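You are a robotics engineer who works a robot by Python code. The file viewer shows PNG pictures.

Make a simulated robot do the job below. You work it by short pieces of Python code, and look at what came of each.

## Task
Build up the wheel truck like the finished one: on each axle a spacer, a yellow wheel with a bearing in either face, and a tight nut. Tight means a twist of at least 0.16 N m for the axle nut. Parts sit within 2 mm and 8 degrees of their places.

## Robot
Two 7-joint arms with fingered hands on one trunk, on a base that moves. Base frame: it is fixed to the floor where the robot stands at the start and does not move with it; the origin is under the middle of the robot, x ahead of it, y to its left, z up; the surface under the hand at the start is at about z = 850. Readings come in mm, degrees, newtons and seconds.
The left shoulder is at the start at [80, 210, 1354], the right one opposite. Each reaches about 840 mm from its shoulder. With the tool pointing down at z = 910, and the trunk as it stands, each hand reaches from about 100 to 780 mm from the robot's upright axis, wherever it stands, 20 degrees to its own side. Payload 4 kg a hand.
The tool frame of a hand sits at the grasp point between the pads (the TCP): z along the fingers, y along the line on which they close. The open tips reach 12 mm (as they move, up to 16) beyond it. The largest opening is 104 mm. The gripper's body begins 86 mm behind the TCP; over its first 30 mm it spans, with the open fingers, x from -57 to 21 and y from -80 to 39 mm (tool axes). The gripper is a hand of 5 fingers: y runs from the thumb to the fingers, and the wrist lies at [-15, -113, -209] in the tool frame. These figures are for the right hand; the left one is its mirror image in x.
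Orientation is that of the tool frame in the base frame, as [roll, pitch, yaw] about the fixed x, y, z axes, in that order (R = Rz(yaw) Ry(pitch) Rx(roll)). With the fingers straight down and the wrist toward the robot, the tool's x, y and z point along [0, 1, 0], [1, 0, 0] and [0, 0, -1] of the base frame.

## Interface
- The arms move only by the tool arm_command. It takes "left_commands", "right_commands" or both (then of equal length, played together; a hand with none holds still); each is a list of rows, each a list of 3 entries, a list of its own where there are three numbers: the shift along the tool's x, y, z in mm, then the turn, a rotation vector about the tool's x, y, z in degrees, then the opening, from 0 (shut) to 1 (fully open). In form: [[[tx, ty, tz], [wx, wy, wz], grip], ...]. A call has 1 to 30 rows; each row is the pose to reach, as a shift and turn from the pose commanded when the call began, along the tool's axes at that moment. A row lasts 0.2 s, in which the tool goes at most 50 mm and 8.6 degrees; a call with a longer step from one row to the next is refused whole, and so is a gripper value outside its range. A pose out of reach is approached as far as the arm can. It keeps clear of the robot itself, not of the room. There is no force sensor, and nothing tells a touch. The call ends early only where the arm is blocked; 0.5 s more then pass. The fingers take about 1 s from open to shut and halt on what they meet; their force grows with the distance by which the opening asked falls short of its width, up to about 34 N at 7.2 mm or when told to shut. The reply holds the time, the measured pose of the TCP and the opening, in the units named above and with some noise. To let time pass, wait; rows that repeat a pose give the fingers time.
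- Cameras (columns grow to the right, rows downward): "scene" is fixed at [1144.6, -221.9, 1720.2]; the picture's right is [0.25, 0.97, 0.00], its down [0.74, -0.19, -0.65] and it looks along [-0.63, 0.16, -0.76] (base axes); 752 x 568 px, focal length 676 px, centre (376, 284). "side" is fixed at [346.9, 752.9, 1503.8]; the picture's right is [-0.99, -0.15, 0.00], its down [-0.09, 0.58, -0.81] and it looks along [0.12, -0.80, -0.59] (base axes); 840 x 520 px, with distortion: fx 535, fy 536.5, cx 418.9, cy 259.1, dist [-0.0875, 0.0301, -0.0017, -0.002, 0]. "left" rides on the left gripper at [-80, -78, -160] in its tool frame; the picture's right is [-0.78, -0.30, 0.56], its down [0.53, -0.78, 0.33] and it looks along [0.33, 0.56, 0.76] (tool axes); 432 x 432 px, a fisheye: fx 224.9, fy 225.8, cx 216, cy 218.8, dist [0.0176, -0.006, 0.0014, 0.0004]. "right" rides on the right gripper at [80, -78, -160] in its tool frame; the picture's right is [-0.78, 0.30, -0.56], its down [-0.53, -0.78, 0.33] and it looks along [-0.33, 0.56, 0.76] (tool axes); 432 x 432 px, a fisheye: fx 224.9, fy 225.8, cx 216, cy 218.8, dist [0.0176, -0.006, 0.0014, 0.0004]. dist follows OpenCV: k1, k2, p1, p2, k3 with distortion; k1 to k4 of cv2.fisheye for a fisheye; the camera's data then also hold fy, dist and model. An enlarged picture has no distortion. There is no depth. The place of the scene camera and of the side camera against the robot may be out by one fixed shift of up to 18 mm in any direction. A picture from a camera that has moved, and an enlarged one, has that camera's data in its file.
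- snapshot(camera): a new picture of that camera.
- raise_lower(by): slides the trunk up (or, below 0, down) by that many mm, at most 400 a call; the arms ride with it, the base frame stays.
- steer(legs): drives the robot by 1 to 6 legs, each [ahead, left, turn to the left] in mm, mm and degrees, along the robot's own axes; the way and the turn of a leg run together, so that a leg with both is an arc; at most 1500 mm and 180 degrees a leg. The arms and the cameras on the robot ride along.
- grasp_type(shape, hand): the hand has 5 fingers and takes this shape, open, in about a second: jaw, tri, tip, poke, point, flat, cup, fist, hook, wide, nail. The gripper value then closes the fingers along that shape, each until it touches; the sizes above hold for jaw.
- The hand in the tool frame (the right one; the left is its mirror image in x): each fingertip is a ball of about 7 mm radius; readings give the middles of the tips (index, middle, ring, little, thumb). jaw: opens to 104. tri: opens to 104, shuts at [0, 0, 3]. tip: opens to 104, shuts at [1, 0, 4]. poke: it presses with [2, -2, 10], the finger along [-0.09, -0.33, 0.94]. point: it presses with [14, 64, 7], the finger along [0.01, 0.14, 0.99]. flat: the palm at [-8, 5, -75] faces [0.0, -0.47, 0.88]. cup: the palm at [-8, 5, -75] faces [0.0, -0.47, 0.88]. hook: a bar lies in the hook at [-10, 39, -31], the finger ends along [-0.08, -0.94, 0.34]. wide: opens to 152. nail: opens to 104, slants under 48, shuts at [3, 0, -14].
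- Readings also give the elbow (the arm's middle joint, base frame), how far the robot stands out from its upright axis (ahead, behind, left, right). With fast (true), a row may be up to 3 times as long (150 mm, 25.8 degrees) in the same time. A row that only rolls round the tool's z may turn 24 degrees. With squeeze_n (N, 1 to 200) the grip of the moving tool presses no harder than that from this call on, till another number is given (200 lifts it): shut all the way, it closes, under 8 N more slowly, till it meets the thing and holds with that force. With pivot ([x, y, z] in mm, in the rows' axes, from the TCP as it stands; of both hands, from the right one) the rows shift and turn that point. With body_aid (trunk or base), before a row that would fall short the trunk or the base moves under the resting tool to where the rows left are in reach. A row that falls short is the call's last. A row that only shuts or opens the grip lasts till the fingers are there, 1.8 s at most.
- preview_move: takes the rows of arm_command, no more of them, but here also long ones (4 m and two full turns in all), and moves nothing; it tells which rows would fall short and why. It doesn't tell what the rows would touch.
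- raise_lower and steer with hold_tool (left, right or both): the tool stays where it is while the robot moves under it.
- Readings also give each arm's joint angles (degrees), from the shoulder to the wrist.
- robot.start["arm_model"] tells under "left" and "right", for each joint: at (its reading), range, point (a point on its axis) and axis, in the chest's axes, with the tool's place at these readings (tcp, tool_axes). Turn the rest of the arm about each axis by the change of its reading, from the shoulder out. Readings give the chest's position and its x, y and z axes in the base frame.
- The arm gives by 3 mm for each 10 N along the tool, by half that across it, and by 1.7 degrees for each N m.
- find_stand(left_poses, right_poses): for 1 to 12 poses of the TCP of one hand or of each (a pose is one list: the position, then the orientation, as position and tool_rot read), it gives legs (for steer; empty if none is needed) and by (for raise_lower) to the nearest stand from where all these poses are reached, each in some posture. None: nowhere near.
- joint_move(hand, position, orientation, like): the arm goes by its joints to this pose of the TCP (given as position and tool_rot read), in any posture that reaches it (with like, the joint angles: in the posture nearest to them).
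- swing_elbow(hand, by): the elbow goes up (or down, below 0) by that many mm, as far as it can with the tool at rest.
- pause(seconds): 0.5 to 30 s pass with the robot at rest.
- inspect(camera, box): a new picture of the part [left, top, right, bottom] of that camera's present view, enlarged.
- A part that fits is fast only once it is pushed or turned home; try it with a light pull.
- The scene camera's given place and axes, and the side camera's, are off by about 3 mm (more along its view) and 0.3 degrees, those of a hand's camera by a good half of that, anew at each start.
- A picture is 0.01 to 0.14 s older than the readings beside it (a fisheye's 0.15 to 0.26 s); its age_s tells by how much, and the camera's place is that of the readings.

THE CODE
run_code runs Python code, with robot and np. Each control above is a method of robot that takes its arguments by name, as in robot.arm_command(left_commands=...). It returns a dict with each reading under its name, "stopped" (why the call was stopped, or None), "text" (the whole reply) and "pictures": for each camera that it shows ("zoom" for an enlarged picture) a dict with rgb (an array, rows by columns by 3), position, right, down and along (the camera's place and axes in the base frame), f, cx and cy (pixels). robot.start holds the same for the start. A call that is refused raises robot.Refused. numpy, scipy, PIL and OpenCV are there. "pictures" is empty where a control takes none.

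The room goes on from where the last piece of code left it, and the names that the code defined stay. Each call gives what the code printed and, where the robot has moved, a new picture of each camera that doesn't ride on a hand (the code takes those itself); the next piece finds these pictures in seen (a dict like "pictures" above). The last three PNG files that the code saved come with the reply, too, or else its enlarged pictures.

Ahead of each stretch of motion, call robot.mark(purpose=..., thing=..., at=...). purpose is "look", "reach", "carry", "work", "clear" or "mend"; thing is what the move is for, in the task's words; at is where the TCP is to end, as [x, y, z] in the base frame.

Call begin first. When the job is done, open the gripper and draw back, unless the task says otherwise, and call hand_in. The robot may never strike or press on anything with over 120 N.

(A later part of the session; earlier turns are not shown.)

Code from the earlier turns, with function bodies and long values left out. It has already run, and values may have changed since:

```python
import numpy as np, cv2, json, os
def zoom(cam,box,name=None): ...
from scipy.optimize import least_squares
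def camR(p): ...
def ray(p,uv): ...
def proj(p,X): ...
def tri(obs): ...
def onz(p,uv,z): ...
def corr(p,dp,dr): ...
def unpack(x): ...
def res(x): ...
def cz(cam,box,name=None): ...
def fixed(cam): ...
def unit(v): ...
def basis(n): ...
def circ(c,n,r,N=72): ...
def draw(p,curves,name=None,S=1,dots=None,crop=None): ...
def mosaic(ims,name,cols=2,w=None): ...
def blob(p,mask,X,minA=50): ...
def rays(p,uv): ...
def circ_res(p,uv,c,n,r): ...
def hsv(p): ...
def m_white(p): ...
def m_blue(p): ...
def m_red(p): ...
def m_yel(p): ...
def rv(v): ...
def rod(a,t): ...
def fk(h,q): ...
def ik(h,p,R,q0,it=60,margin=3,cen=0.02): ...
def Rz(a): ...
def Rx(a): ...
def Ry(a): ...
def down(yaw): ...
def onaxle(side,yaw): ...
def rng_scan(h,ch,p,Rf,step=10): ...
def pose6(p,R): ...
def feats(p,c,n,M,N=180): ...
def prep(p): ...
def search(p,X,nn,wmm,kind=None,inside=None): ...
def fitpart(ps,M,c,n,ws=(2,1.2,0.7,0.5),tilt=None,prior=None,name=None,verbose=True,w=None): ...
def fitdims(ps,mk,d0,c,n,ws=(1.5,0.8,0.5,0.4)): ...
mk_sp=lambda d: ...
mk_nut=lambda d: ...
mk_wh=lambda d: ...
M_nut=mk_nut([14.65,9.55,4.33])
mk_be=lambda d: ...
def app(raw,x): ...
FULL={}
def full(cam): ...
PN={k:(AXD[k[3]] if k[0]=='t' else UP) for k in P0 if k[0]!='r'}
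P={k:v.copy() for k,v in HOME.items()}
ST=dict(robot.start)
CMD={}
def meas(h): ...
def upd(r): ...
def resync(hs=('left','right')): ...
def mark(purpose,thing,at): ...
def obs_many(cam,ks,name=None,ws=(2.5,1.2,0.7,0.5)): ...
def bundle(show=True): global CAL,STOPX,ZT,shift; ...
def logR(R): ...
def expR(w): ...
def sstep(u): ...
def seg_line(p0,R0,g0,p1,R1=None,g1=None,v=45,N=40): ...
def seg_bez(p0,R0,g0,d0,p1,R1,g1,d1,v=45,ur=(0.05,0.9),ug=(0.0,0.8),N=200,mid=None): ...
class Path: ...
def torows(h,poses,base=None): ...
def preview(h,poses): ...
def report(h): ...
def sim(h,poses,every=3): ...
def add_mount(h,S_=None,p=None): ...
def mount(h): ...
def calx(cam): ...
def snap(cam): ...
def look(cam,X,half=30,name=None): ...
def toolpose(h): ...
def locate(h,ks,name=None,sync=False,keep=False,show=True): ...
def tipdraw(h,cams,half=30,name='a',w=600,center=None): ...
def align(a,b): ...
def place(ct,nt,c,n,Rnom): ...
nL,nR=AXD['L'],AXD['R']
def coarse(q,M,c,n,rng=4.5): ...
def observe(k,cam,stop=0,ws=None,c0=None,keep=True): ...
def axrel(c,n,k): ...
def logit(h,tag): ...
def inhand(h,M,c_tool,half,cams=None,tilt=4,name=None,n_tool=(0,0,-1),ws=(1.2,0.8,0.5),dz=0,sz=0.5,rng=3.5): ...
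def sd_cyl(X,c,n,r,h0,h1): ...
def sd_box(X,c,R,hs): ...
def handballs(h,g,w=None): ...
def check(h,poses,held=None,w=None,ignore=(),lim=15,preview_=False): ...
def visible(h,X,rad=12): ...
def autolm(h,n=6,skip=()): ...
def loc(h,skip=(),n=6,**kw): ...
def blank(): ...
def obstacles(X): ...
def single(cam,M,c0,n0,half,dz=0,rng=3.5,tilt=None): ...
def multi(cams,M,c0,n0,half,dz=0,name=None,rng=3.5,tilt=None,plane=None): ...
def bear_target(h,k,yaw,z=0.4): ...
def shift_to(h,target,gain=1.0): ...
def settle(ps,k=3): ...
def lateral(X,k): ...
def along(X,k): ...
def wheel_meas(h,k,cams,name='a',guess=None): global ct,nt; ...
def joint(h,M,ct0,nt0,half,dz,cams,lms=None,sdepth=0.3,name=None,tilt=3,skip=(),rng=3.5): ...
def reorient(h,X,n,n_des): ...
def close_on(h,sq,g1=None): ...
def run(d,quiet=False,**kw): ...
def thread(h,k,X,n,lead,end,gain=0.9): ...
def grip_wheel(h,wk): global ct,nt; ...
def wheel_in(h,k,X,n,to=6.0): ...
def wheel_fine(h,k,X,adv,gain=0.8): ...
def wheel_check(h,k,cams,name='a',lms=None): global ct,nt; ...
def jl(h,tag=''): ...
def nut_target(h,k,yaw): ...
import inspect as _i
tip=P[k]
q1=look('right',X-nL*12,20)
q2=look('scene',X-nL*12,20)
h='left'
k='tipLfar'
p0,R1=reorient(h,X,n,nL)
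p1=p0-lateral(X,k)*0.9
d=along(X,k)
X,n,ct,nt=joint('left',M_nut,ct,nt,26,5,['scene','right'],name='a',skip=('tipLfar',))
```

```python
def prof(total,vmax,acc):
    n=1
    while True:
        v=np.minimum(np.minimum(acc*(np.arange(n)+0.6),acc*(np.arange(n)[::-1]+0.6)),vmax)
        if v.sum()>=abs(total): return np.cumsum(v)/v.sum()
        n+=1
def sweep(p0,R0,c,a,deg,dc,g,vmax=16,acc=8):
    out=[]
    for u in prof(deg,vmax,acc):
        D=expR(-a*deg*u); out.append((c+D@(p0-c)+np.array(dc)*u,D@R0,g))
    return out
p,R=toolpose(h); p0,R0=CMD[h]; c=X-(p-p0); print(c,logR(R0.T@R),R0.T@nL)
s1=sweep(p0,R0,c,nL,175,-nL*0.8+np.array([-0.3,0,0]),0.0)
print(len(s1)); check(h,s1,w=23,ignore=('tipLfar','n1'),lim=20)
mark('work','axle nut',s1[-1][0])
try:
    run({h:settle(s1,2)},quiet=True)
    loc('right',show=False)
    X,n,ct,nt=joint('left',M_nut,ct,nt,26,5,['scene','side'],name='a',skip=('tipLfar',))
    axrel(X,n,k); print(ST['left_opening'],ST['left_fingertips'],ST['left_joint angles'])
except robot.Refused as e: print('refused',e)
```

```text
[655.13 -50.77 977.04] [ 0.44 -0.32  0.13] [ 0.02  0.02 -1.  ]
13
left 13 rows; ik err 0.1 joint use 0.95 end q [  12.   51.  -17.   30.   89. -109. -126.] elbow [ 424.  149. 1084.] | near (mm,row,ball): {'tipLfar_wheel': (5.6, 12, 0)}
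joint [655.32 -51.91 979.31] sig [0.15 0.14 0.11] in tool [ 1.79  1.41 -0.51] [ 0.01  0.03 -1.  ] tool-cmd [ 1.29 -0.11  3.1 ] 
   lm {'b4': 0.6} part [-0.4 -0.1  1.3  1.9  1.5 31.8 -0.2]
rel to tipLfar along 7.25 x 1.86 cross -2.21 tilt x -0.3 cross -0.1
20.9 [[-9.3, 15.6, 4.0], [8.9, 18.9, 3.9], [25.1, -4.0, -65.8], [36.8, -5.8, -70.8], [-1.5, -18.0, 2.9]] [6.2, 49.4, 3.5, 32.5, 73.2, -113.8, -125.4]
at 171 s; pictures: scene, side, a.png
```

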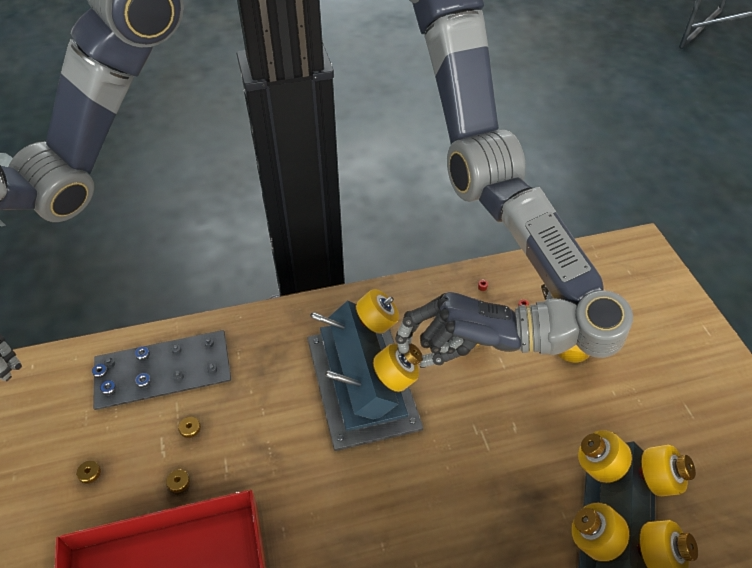

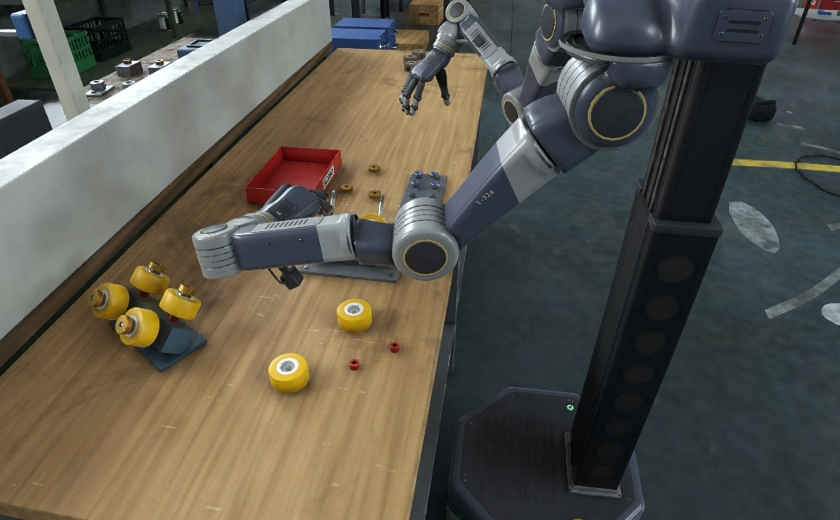

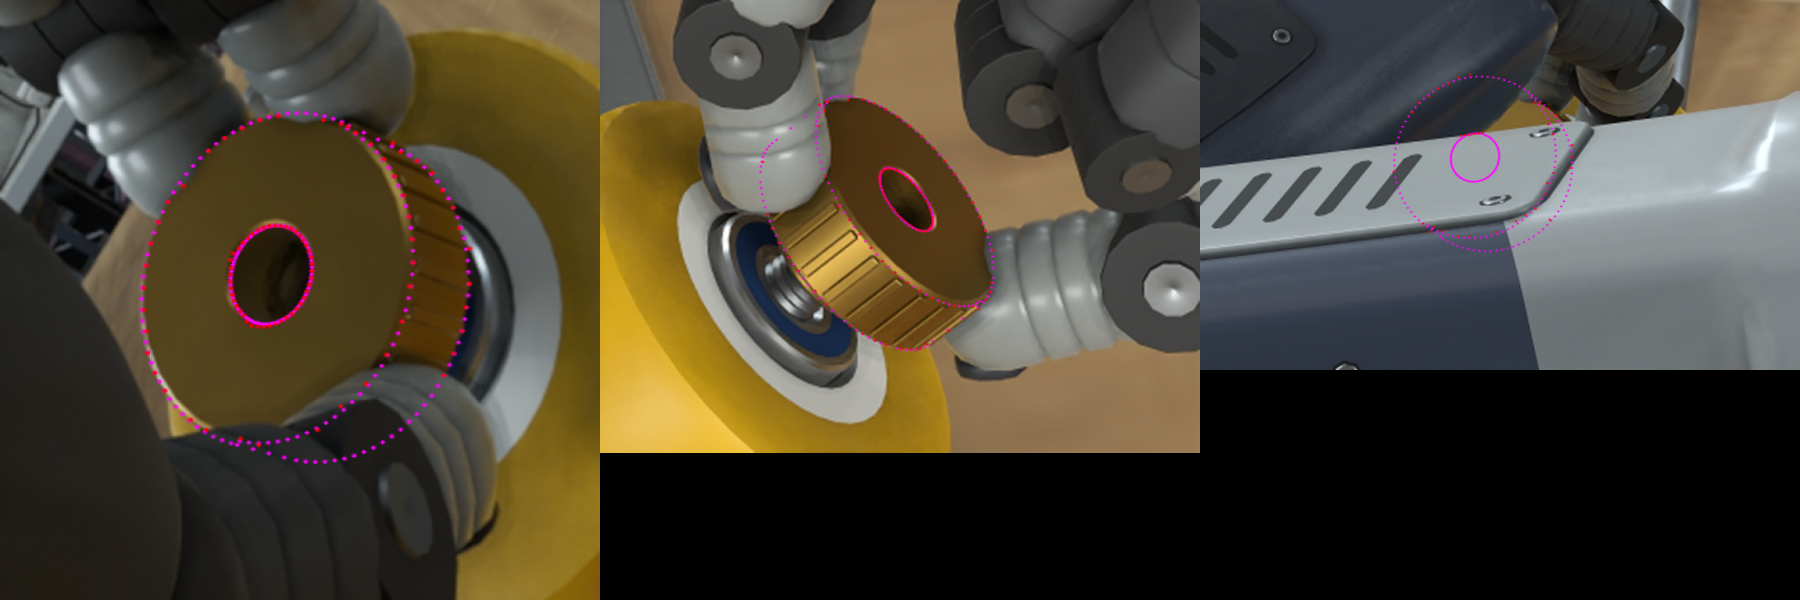

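```python
def nutalong(k,a0,cam='scene',name=None,rng=1.5,show=True):
    a=PN[k]; t=single(cam,M_nut,P[k]+a*a0,a,26,5,rng,None)
    q,c,n_,im=t; d=unit(c-q['position'])
    A=np.c_[a,-d]; s=np.linalg.lstsq(A,q['position']-P[k],rcond=None)[0]; miss=np.linalg.norm(A@s-(q['position']-P[k]))
    if show: print('nut along %.2f (%s, miss %.2f)'%(s[0],cam,miss))
    if name: mosaic([im],name,cols=1,w=700)
    nutalong.im=im
    return s[0]
for i in range(2): FULL.clear(); al=nutalong(k,5.7,name='a')
X,n,ct,nt=joint('left',M_nut,ct,nt,26,5,['scene'],skip=('tipLfar',)); axrel(X,n,k)
print(CMD['left'][0],ST['left_position'])
```

```text
nut along 5.78 (scene, miss 0.01)
nut along 5.78 (scene, miss 0.01)
joint [653.23 -51.28 976.33] sig [0.25 0.12 0.38] in tool [ 1.85  1.5  -0.44] [ 0.02  0.03 -1.  ] tool-cmd [-0.82  0.63  0.08] 
   lm {'b4': 0.3} part [ 0.  -0.1  0.4  0.2  0.2]
rel to tipLfar along 5.59 x -0.23 cross 0.34 tilt x -0.3 cross -0.1
[653.2  -50.72 974.32] [652.0, -48.3, 974.6]
at 171 s; pictures: a.png
```

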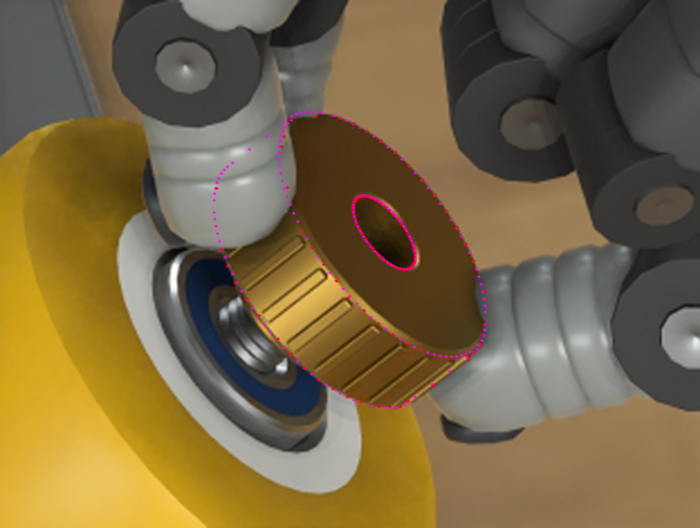

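```python
NUT={'tipLfar':dict(h='left',y0=55,y1=-125,o0=np.array([-2.3,-0.7,-0.4]),o1=np.array([-0.8,-0.1,-0.6]),ct=np.array([0.8,0.8,-0.3]),yaw=-120,al=5.78)}
PITCH=1.15
def nutpose(k,yaw,al):
    N=NUT[k]; R=onaxle(k[3],yaw); u=(yaw-N['y0'])/(N['y1']-N['y0'])
    return P[k]+PN[k]*al-R@N['ct']-(N['o0']+(N['o1']-N['o0'])*u),R
def backstroke(k,ya=None,go=0.36):
    N=NUT[k]; h=N['h']; ya=N['y0'] if ya is None else ya; p0,R0=CMD[h]; pn,Rn=nutpose(k,N['yaw'],N['al']); dp=p0-pn; dw=logR(R0@Rn.T); out=[(p0,R0,go)]
    for u in prof(ya-N['yaw'],22,10):
        p,R=nutpose(k,N['yaw']+(ya-N['yaw'])*u,N['al']); out.append((p+dp*(1-u),expR(dw*(1-u))@R,go))
    out.append((*out[-1][:2],0.0)); return out,ya
def forestroke(k,ya,yb,vmax=17,adv=True):
    N=NUT[k]; out=[]
    for u in prof(yb-ya,vmax,8): out.append((*nutpose(k,ya+(yb-ya)*u,N['al']-(PITCH*abs(yb-ya)*u/360 if adv else 0)),0.0))
    return out
def cycle(k,ya=None,yb=None,sq=12,last=False,vmax=17):
    N=NUT[k]; h=N['h']; b,ya=backstroke(k,ya); yb=N['y1'] if yb is None else yb; f=forestroke(k,ya,yb,vmax)
    mark('work','axle nut',f[-1][0]); run({h:b+(settle(f,2) if last else f)},quiet=True,squeeze_n=sq); N['yaw']=yb; N['al']-=PITCH*abs(yb-ya)/360
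b,ya=backstroke(k); f=forestroke(k,ya,-125); print(len(b),len(f)); check(h,b+f,w=23,ignore=('tipLfar','n1'),lim=20)
for i in range(3):
    cycle(k,last=i==2); FULL.clear(); print(ST['clock'],ST['left_opening'],NUT[k]['al']); al=nutalong(k,NUT[k]['al'],name='a')
X,n,ct,nt=joint('left',M_nut,ct,nt,26,5,['scene'],skip=('tipLfar',),name='a'); axrel(X,n,k)
```

```text
12 13
left 25 rows; ik err 0.1 joint use 0.97 end q [  16.   55.  -36.   30.  103. -106. -129.] elbow [ 433.  174. 1098.] | near (mm,row,ball): {'tipLfar_wheel': (5.5, 1, 0)}
177.6 20.8 5.205
nut along 5.17 (scene, miss 0.03)
185.3 22.4 4.63
nut along 4.55 (scene, miss 0.02)
193.0 22.3 4.055
nut along 3.89 (scene, miss 0.00)
joint [653.58 -52.73 975.58] sig [0.19 0.1  0.28] in tool [0.76 1.33 0.25] [ 0.01  0.01 -1.  ] tool-cmd [-0.34  0.45 -0.43] 
   lm {'b3': 0.4, 'b4': 0.3} part [-0.  -0.2  0.1  0.2  0.4]
rel to tipLfar along 4.03 x 0.13 cross -0.15 tilt x 0.0 cross -0.1
at 193 s; pictures: scene, side, a.png
```

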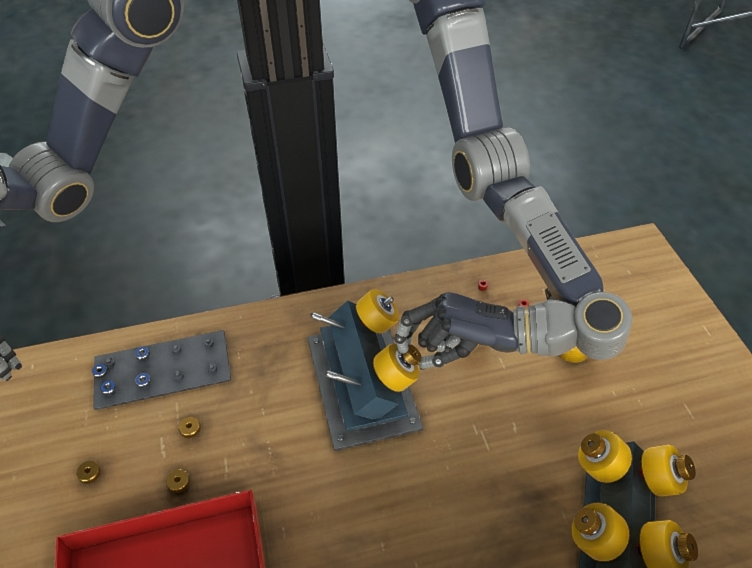

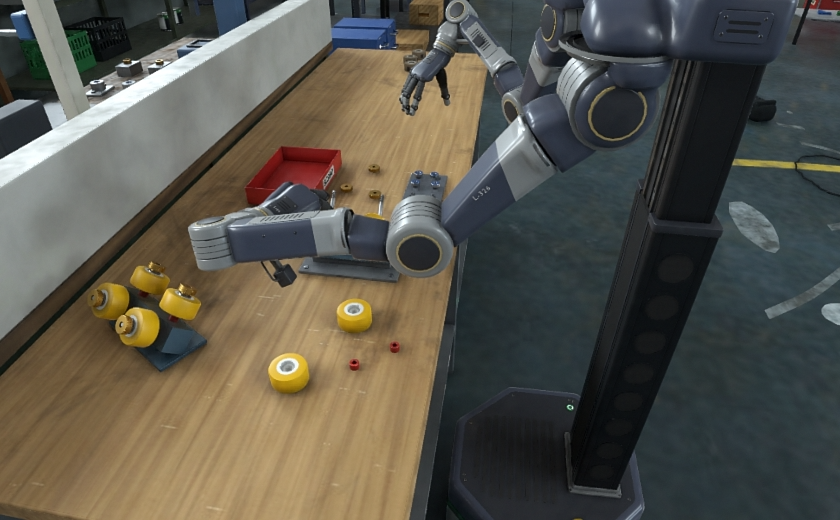

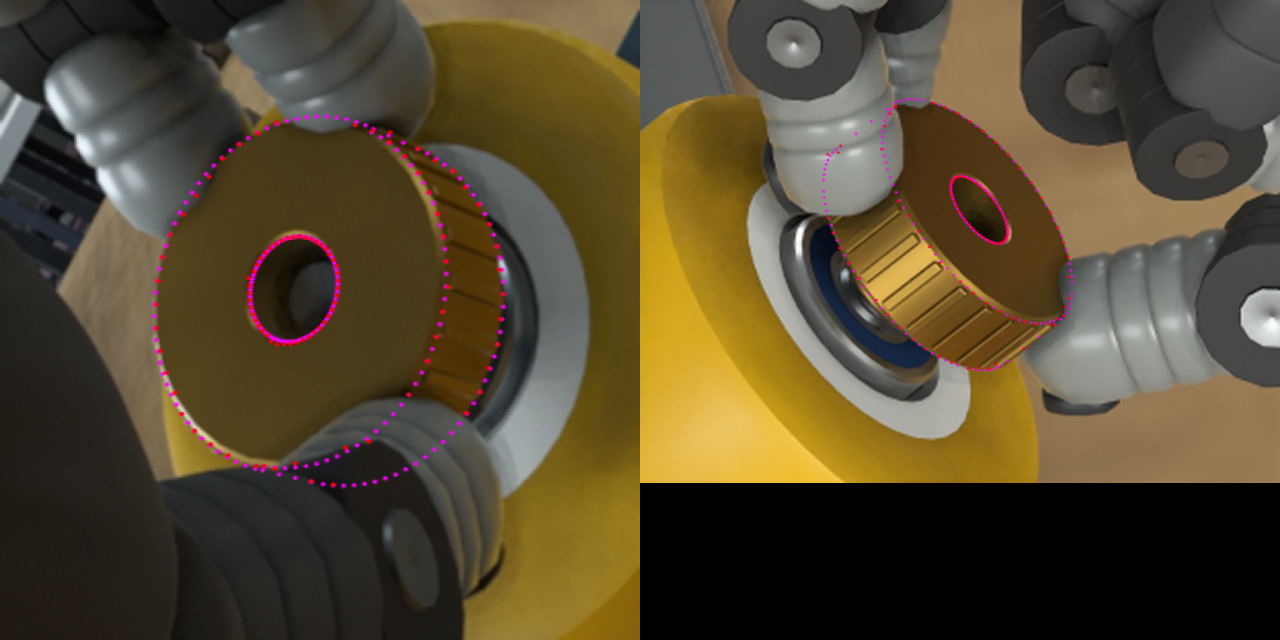

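```python
PITCH=1.25; NUT[k]['al']=3.9; NUT[k]['ct']=np.array([0.8,0.8,-0.9])
for i in range(4): cycle(k,last=i==3)
print(ST['clock'],ST['left_opening'],NUT[k]['al']); al=nutalong(k,NUT[k]['al'])
X,n,ct,nt=joint('left',M_nut,ct,nt,26,5,['scene'],skip=('tipLfar',),name='a'); axrel(X,n,k)
```

```text
223.6 20.0 1.4
nut along 1.50 (scene, miss 0.01)
joint [653.75 -54.53 974.2 ] sig [0.25 0.12 0.38] in tool [0.92 1.   0.39] [ 0.01  0.   -1.  ] tool-cmd [-0.49  0.93  0.72] 
   lm {'b3': 0.7, 'b4': 0.5} part [ 0.   0.1  0.2 -0.  -0.2]
rel to tipLfar along 1.78 x 0.30 cross -0.44 tilt x 0.4 cross 0.3
at 224 s; pictures: scene, side, a.png
```

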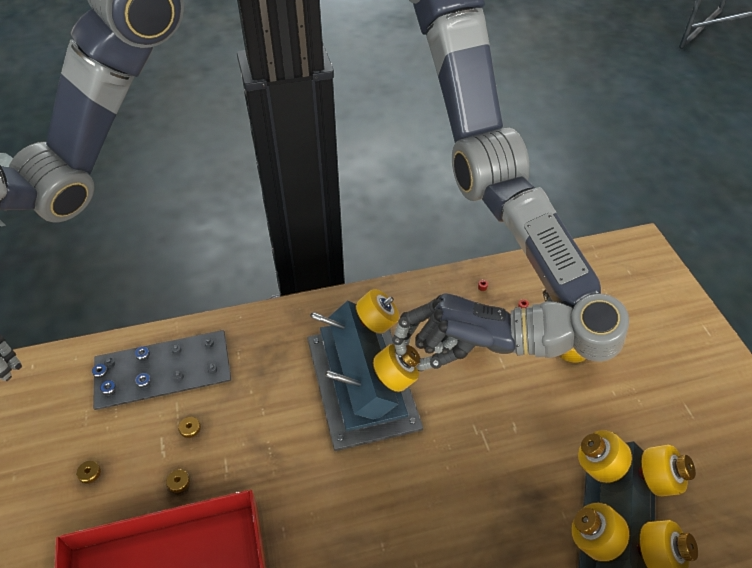

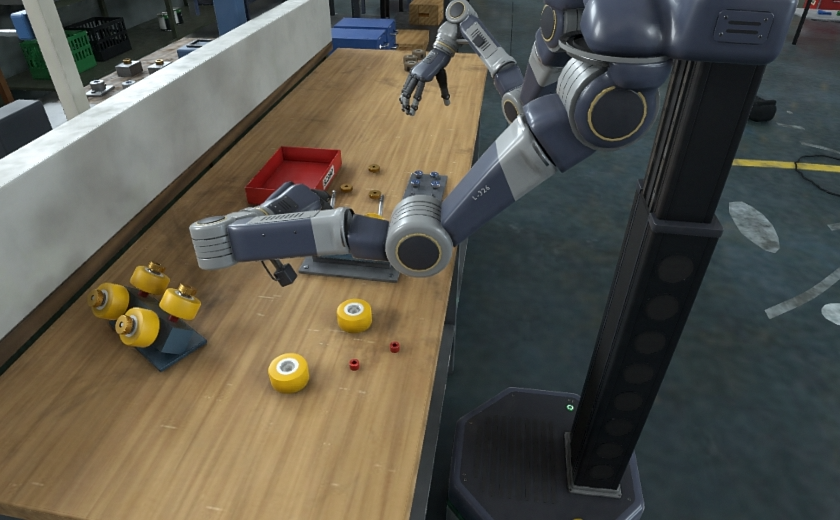

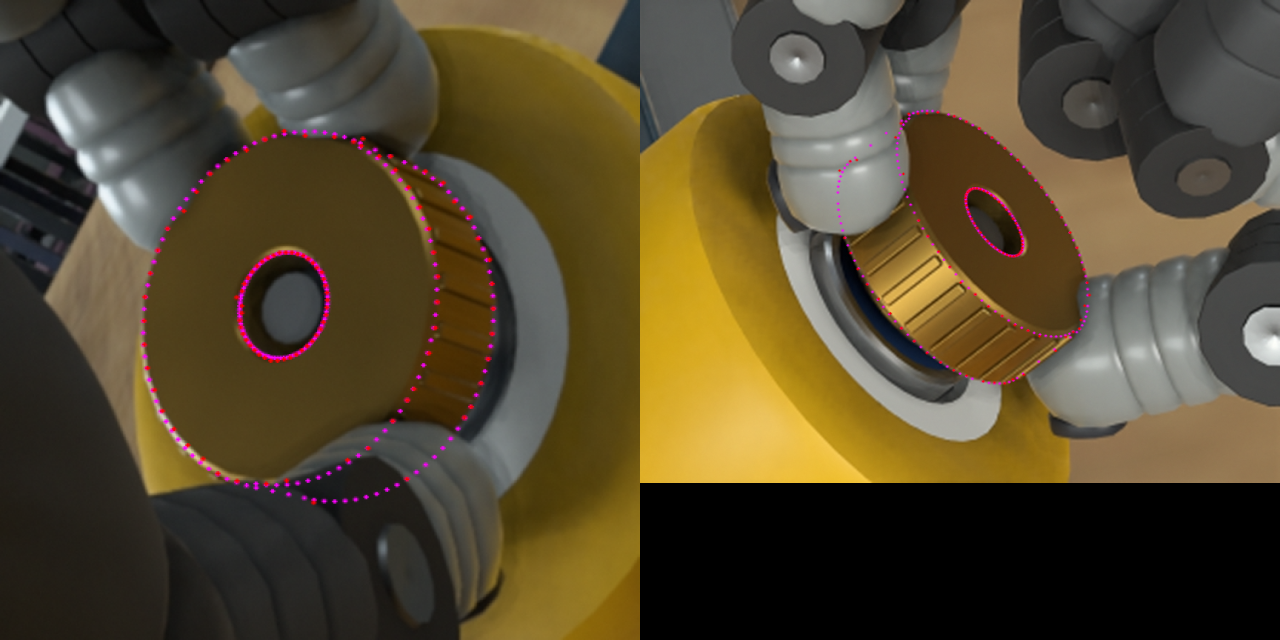

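```python
def knurl(k,al,cam='scene',q=None):
    a=PN[k]; c=P[k]+a*al; q=q or look(cam,c-a*5,24); e1=np.array([1.,0,0]); e2=np.cross(a,e1); d=q['position']-c; t0=np.arctan2(d@e2,d@e1)
    th=t0+np.radians(np.arange(-60,60,0.25)); zs=np.arange(0.5,9.5,0.125)
    Xs=c+14.7*(np.cos(th)[None,:,None]*e1+np.sin(th)[None,:,None]*e2)-zs[:,None,None]*a
    uv=proj(q,Xs.reshape(-1,3)).reshape(len(zs),len(th),2).astype(np.float32)
    return cv2.remap(q['rgb'],uv[...,0],uv[...,1],cv2.INTER_LINEAR)
import cv2
from PIL import Image
def stack(ims,name): 
    im=np.vstack(ims); Image.fromarray(cv2.resize(im,None,fx=2.5,fy=2.5,interpolation=cv2.INTER_CUBIC)).save(name+'.png')
NUT[k]['al']=1.45; K=[knurl(k,1.5)]
cycle(k,yb=-103,sq=20,last=True); NUT[k]['al']=1.0
a1=nutalong(k,1.0); K.append(knurl(k,1.0)); print(ST['left_opening'],ST['left_fingertips'])
f=forestroke(k,-103,-125,vmax=8,adv=False); run({h:settle(f,2)},quiet=True); NUT[k]['yaw']=-125
a2=nutalong(k,1.0); K.append(knurl(k,1.0)); print(ST['left_opening'],ST['left_fingertips'])
stack(K,'b')
X,n,ct,nt=joint('left',M_nut,ct,nt,26,5,['scene'],skip=('tipLfar',),name='a'); axrel(X,n,k)
```

```text
nut along 1.29 (scene, miss 0.00)
12.9 [[-9.0, 7.7, 1.8], [9.0, 15.8, 3.1], [24.1, -3.9, -65.8], [36.5, -5.7, -70.8], [-13.3, -2.9, -1.2]]
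nut along 1.30 (scene, miss 0.00)
9.0 [[-8.4, 9.2, 2.4], [9.0, 13.0, 3.7], [24.1, -3.9, -65.8], [36.5, -5.7, -70.8], [-14.2, 1.4, -1.8]]
joint [650.28 -53.41 968.8 ] sig [0.17 0.1  0.24] in tool [-0.2  -2.76  2.59] [ 0.    0.01 -1.  ] tool-cmd [-5.18  1.36 -0.19] 
   lm {'b3': 1.5, 'b4': 1.1} part [ 0.   0.4 -0.3 -0.3 -0.6]
rel to tipLfar along -1.24 x -3.18 cross 4.16 tilt x 0.5 cross 0.6
at 232 s; pictures: scene, side, b.png, a.png
```

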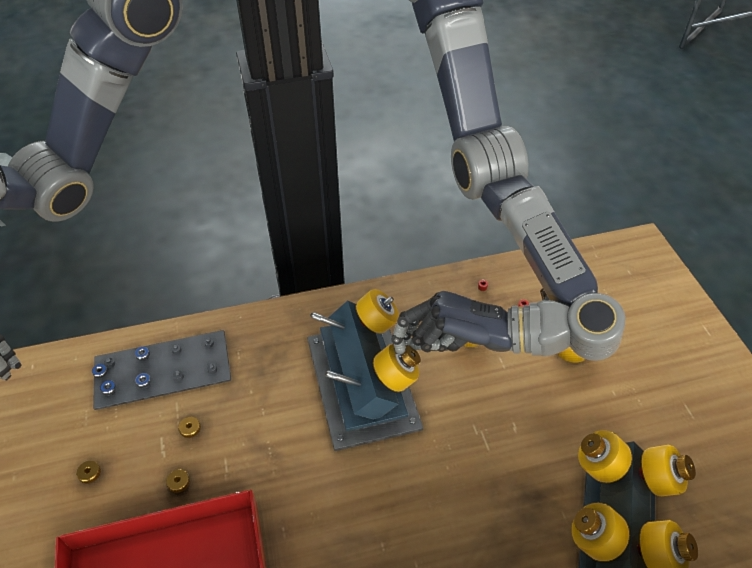

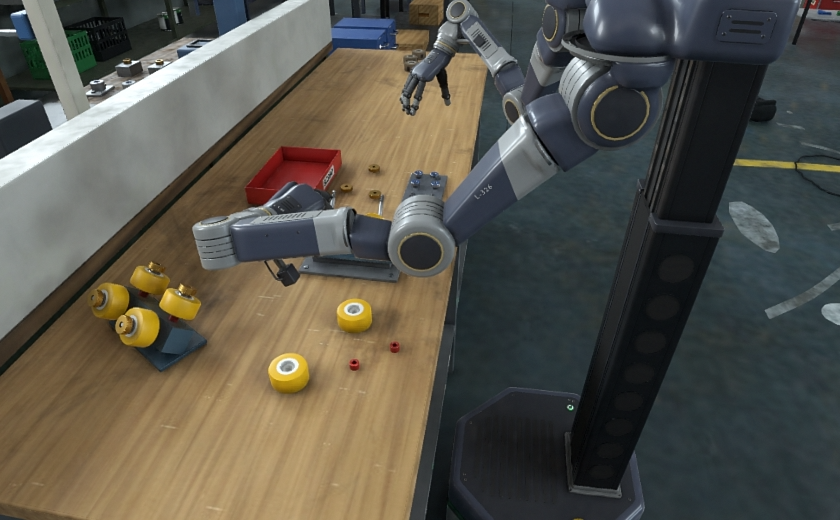

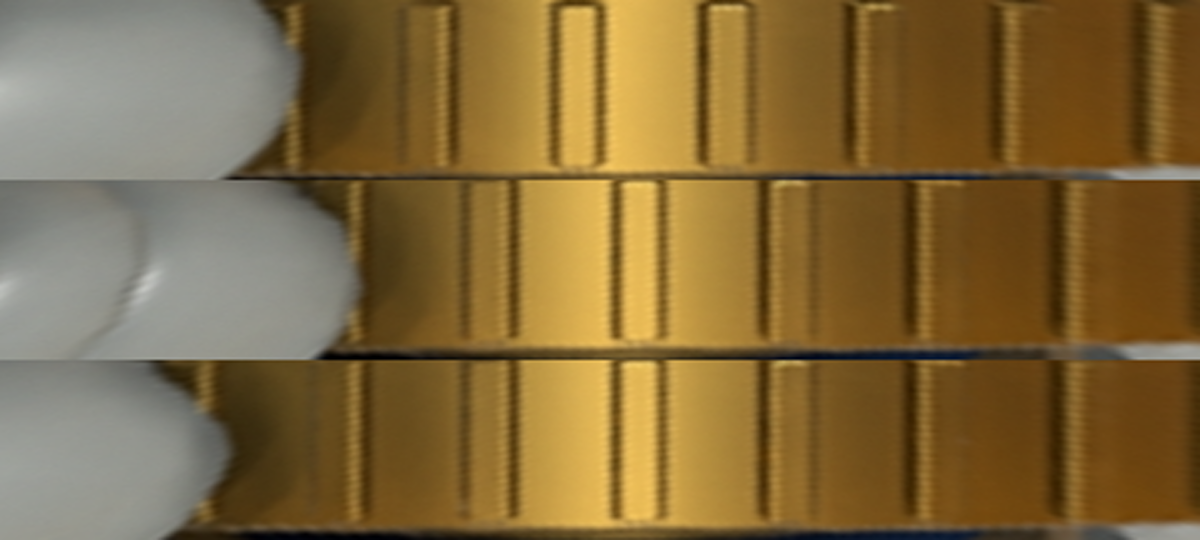

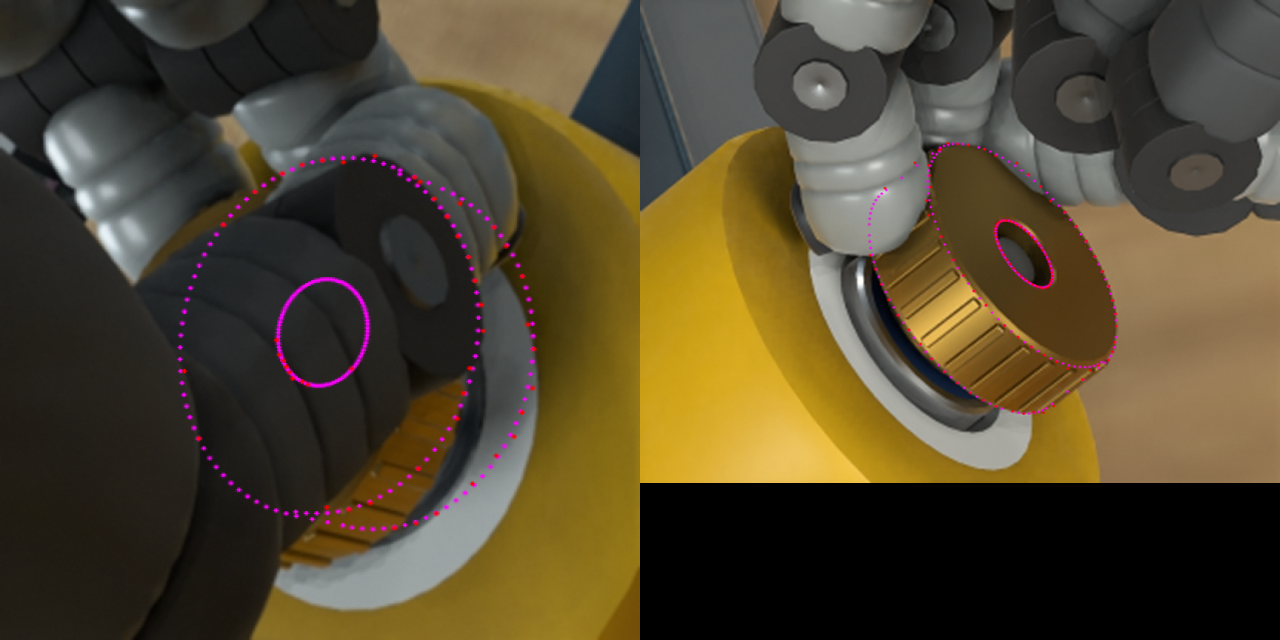

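```python
NUT[k]['al']=1.3; NUT[k]['ct']=np.array([0.8,0.8,-1.3])
b,ya=backstroke(k,ya=-85,go=0.4); b=[b[0]]+b
mark('work','axle nut',b[-1][0]); run({h:b},quiet=True,squeeze_n=24)
def snapraw(h): 
    r=robot.snapshot(camera=h); return r['pictures'][h],r
S0=snapraw(h); K.append(knurl(k,1.3)); print(ST['left_opening'],ST['left_fingertips'])
f=forestroke(k,-85,-107,vmax=6,adv=False); run({h:settle(f,3)},quiet=True); NUT[k]['yaw']=-107
S1=snapraw(h); print(nutalong(k,1.3)); K.append(knurl(k,1.3)); print(ST['left_opening'],ST['left_fingertips'])
stack(K[1:],'b'); tipdraw(h,['left','scene'],half=30,name='a')
```

```text
22.0 [[-9.0, 16.0, 3.8], [8.8, 17.5, 3.0], [25.3, -7.1, -57.9], [34.9, -8.0, -64.6], [0.0, -19.5, 3.2]]
nut along 1.30 (scene, miss 0.04)
1.304370323608259
17.8 [[-9.7, 15.0, 5.0], [9.8, 16.4, 3.1], [24.8, -3.9, -64.5], [36.8, -5.2, -70.7], [-4.6, -18.5, 2.0]]
at 238 s; pictures: scene, side, b.png, a.png
```

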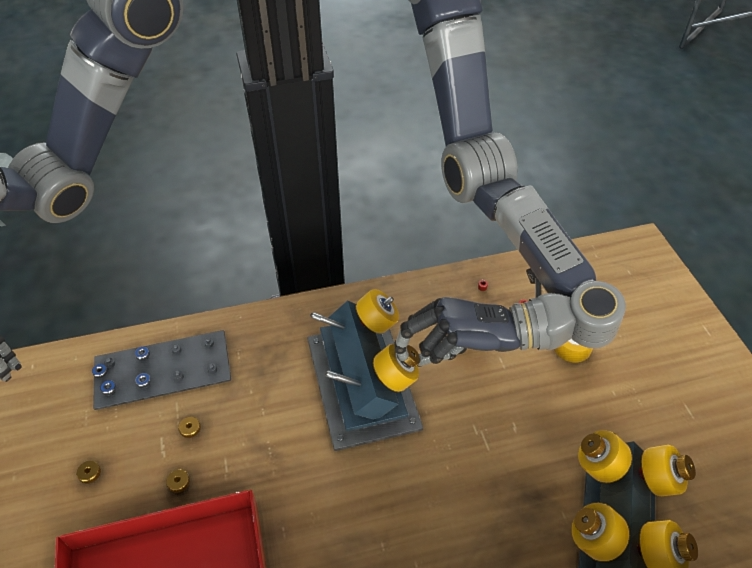

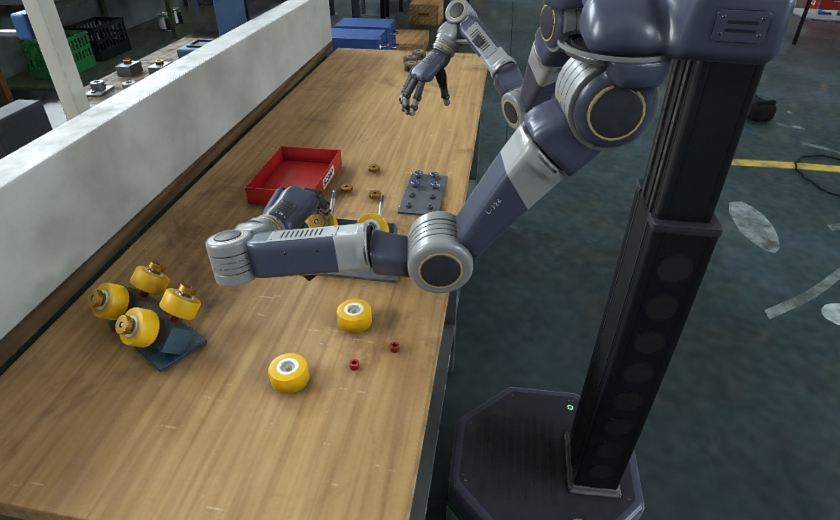

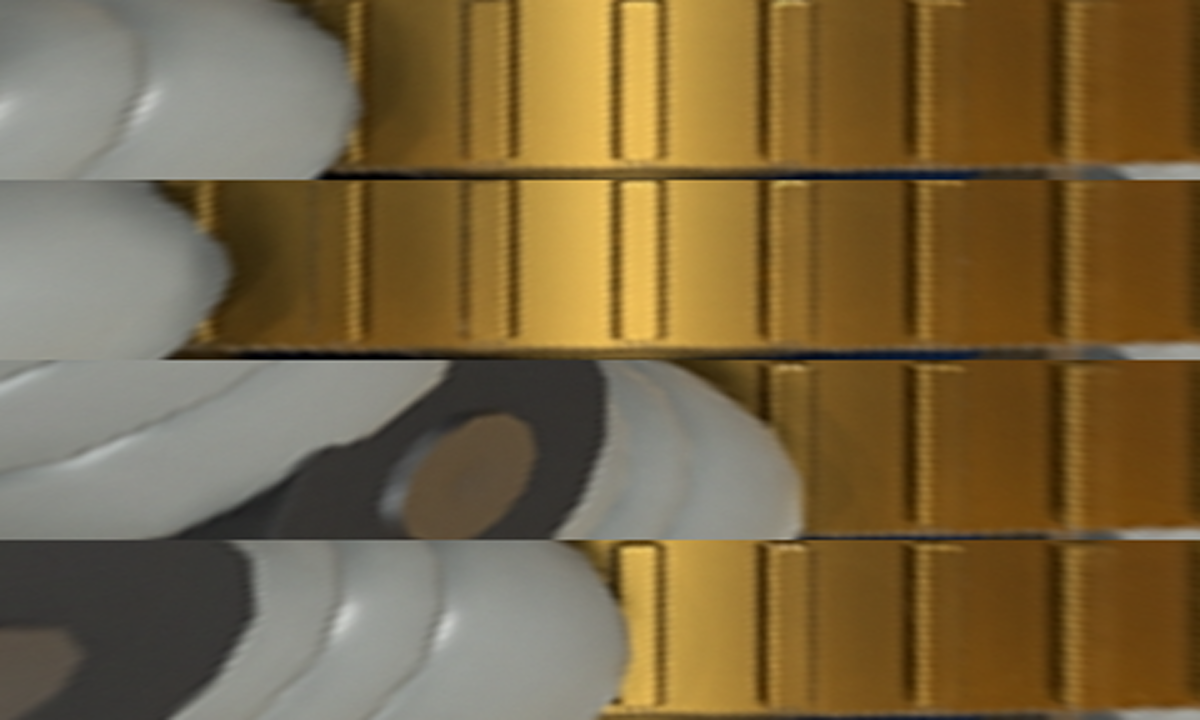

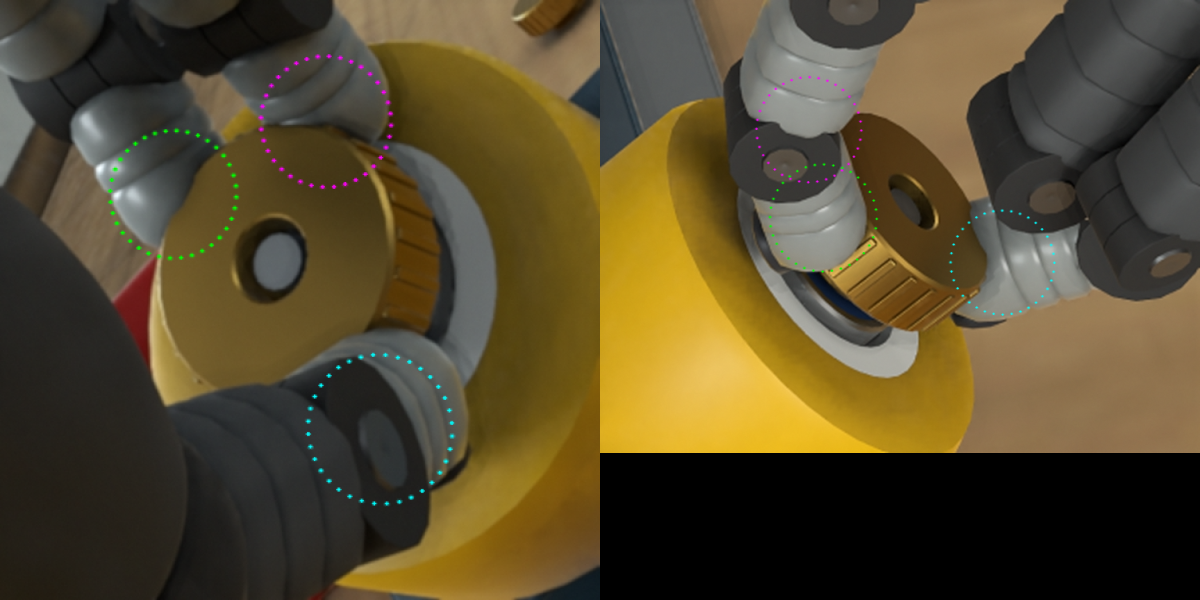

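```python
def avgsnap(h,n=3):
    ps=[robot.snapshot(camera=h)['pictures'][h] for _ in range(n)]
    return np.mean([p['rgb'].astype(np.float32) for p in ps],0)
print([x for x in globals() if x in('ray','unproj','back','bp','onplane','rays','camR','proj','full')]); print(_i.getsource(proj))
A0=avgsnap(h); qA=full(h)
p0,R0=CMD[h]; mark('clear','axle nut',p0)
run({h:[(p0,R0,0.42)]*4},quiet=True)
A1=avgsnap(h)
Image.fromarray(cv2.resize(np.hstack([A0,A1]).astype(np.uint8),None,fx=2,fy=2)).save('a.png')
print({kk:v for kk,v in qA.items() if kk not in('rgb','raw')})
```

```text
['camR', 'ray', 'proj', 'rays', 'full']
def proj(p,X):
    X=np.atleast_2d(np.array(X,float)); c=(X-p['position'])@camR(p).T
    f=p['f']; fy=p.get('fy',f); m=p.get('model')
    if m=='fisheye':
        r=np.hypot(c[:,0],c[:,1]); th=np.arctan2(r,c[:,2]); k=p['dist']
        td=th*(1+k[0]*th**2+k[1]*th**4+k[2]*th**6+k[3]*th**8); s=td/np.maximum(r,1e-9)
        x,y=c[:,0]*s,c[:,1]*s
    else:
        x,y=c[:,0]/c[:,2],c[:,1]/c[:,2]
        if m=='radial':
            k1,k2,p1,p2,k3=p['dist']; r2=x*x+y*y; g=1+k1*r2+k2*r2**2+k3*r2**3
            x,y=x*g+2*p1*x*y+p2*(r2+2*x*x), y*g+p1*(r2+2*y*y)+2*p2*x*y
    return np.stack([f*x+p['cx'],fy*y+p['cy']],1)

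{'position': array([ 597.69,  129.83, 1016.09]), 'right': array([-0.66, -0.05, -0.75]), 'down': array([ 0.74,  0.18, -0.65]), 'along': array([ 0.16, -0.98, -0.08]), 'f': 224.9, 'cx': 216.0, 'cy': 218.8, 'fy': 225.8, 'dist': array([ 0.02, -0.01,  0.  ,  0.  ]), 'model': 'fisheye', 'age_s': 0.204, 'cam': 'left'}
at 239 s; pictures: scene, side, a.png
```

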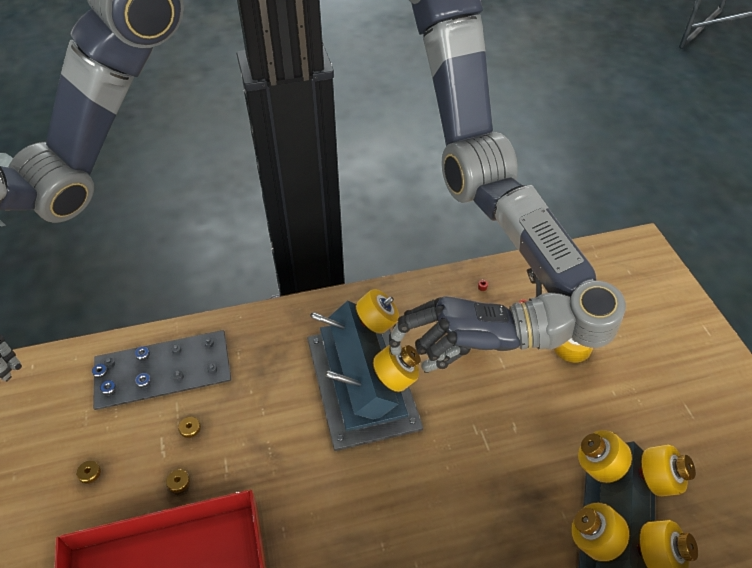

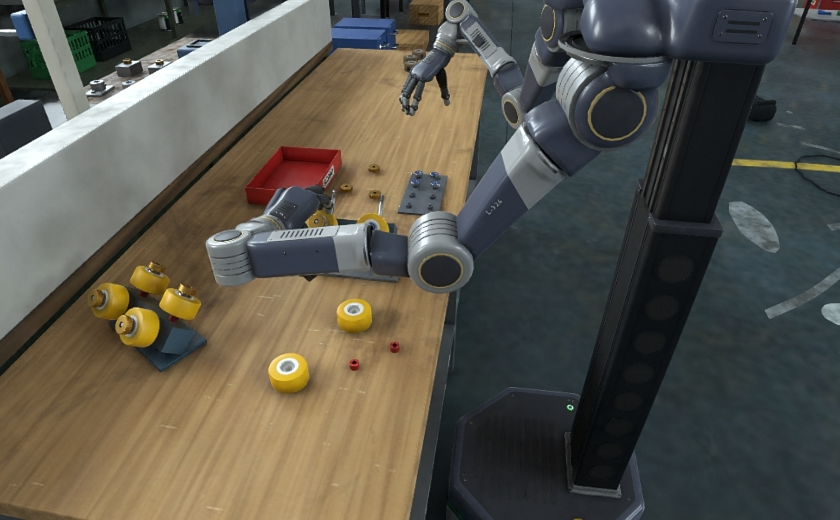

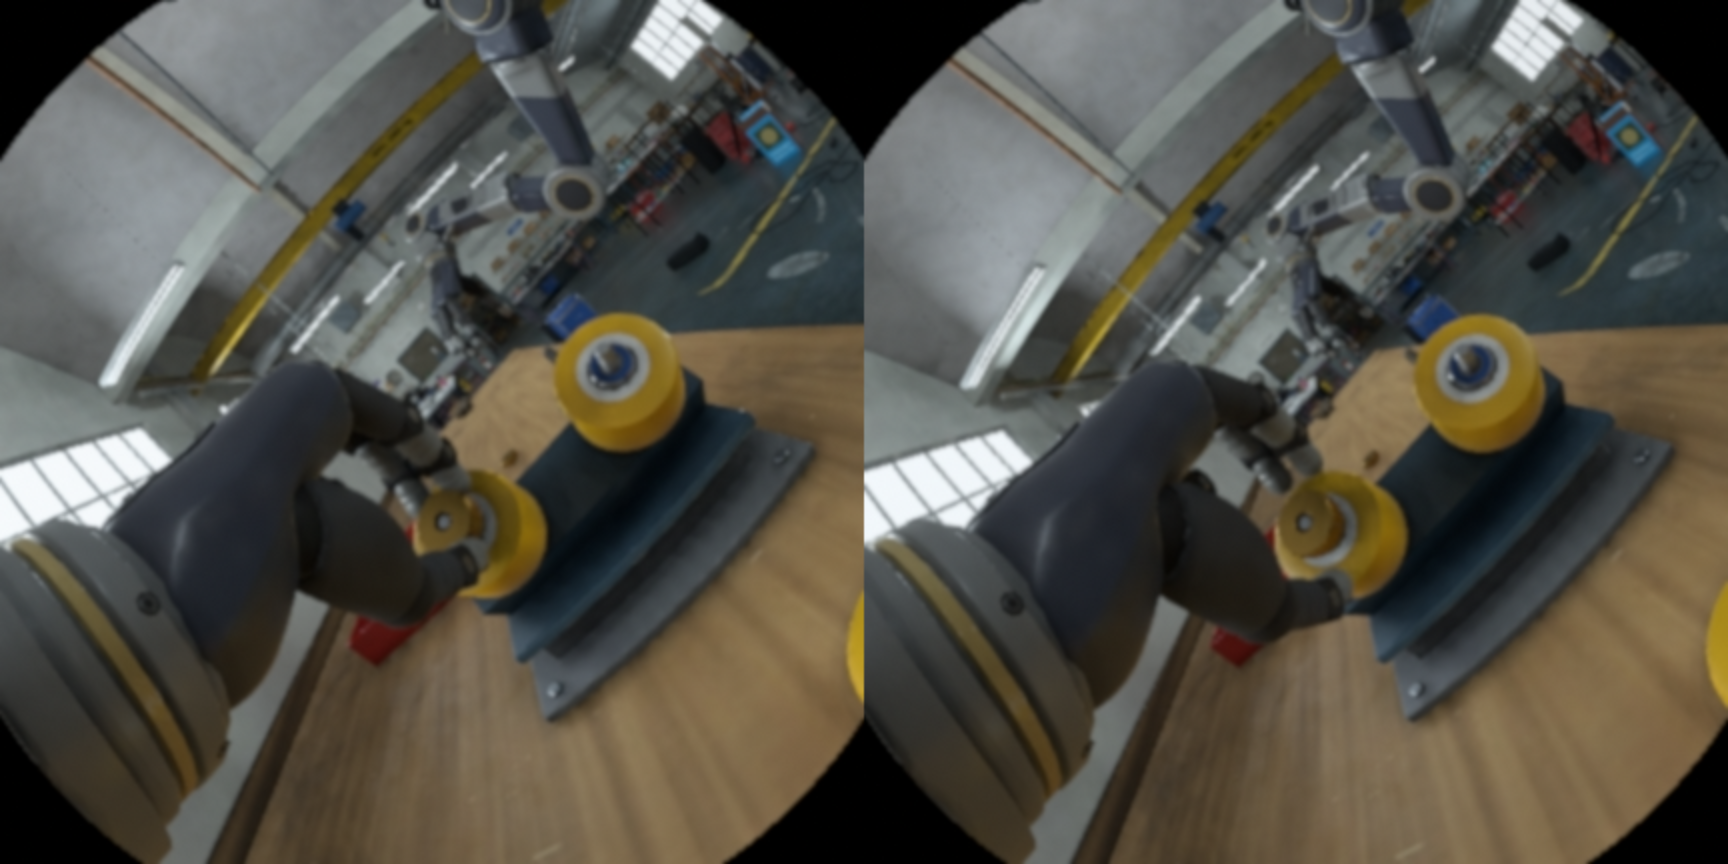

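```python
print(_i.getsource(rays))
def springback(h,A0,A1,q,name=None):
    g0=cv2.cvtColor(A0.astype(np.uint8),cv2.COLOR_RGB2GRAY); g1=cv2.cvtColor(A1.astype(np.uint8),cv2.COLOR_RGB2GRAY)
    yy,xx=np.mgrid[:432,:432]; m=(np.hypot(xx-216,yy-218.8)<228)
    hand=(yy>170)&((xx<255) if h=='left' else (xx>177))&(yy<330)|((yy>=330)&((xx<150) if h=='left' else (xx>282)))
    pts=cv2.goodFeaturesToTrack(g0,400,0.005,6,mask=(m&~hand).astype(np.uint8))
    p1,st,_=cv2.calcOpticalFlowPyrLK(g0,g1,pts,None,winSize=(15,15),maxLevel=1,criteria=(3,50,1e-4))
    u0=pts[st[:,0]==1,0]; u1=p1[st[:,0]==1,0]; D=np.array([ray(q,*u) for u in u0]); o=q['position']
    t=np.where(D[:,2]<-0.02,(ZT+20-o[2])/np.minimum(D[:,2],-0.02),1e4); Xp=o+D*t[:,None]; t=np.where((Xp[:,0]>409)&(Xp[:,0]<1000)&(t<1500),t,4000); Xp=o+D*t[:,None]
    p,R=CMD[h]
    def f(x):
        Dw=expR(R@x[3:]); Y=p+(Xp-p-R@x[:3])@Dw
        return ((proj(q,Y)-proj(q,Xp))-(u1-u0)).ravel()
    s=least_squares(f,np.zeros(6),loss='cauchy',f_scale=0.1); e=np.abs(s.fun.reshape(-1,2)).max(1)
    print('springback shift(tool)',s.x[:3].round(2),'turn(tool)',s.x[3:].round(3),'-> twist %.2f Nm'%(s.x[5]/1.7),'n',len(u0),'far',(t>3000).sum(),'med res %.2f'%np.median(e)); return s.x
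springback(h,A0,A1,qA)
print(nutalong(k,1.3))
```

```text
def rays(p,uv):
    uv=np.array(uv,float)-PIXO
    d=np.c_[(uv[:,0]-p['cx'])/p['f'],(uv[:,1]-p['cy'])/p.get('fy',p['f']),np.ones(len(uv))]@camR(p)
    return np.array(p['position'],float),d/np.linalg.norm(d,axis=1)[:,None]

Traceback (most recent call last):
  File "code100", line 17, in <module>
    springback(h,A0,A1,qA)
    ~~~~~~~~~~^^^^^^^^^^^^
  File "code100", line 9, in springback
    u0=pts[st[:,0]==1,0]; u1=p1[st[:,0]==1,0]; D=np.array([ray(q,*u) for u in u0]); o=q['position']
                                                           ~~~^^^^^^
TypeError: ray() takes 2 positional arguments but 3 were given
at 239 s; pictures: none, as the robot has not moved
```

```python
def fray(q,uv):
    x=(uv[:,0]-q['cx'])/q['f']; y=(uv[:,1]-q['cy'])/q['fy']; td=np.hypot(x,y); th=td.copy(); kk=q['dist']
    for _ in range(8): th=td/(1+kk[0]*th**2+kk[1]*th**4+kk[2]*th**6+kk[3]*th**8)
    s=np.sin(th)/np.maximum(td,1e-9); return np.c_[x*s,y*s,np.cos(th)]@camR(q)
def springback(h,A0,A1,q,name=None):
    g0=cv2.cvtColor(A0.astype(np.uint8),cv2.COLOR_RGB2GRAY); g1=cv2.cvtColor(A1.astype(np.uint8),cv2.COLOR_RGB2GRAY)
    yy,xx=np.mgrid[:432,:432]; m=(np.hypot(xx-216,yy-218.8)<228)
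    hand=(yy>170)&((xx<255) if h=='left' else (xx>177))&(yy<330)|((yy>=330)&((xx<150) if h=='left' else (xx>282)))
    pts=cv2.goodFeaturesToTrack(g0,400,0.005,6,mask=(m&~hand).astype(np.uint8))
    p1,st,_=cv2.calcOpticalFlowPyrLK(g0,g1,pts,None,winSize=(15,15),maxLevel=1,criteria=(3,50,1e-4))
    u0=pts[st[:,0]==1,0].astype(float); u1=p1[st[:,0]==1,0]; D=fray(q,u0); o=q['position']
    t=np.where(D[:,2]<-0.02,(ZT+20-o[2])/np.minimum(D[:,2],-0.02),1e4); Xp=o+D*t[:,None]; t=np.where((Xp[:,0]>409)&(Xp[:,0]<1000)&(t<1500),t,4000); Xp=o+D*t[:,None]
    p,R=CMD[h]
    def f(x):
        Dw=expR(R@x[3:]); Y=p+(Xp-p-R@x[:3])@Dw
        return ((proj(q,Y)-proj(q,Xp))-(u1-u0)).ravel()
    s=least_squares(f,np.zeros(6),loss='cauchy',f_scale=0.1); e=np.abs(s.fun.reshape(-1,2)).max(1)
    print('springback shift(tool)',s.x[:3].round(2),'turn(tool)',s.x[3:].round(3),'-> twist %.2f Nm'%(s.x[5]/1.7),'n',len(u0),'far',(t>3000).sum(),'med res %.2f'%np.median(e)); return s.x
springback(h,A0,A1,qA)
print(nutalong(k,1.3))
```

```text
springback shift(tool) [-1.59 -0.51  0.23] turn(tool) [ 0.11 -0.19  0.35] -> twist 0.21 Nm n 399 far 340 med res 0.26
nut along 1.31 (scene, miss 0.03)
1.3102581509777005
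at 239 s; pictures: 1335_zoom.png
```

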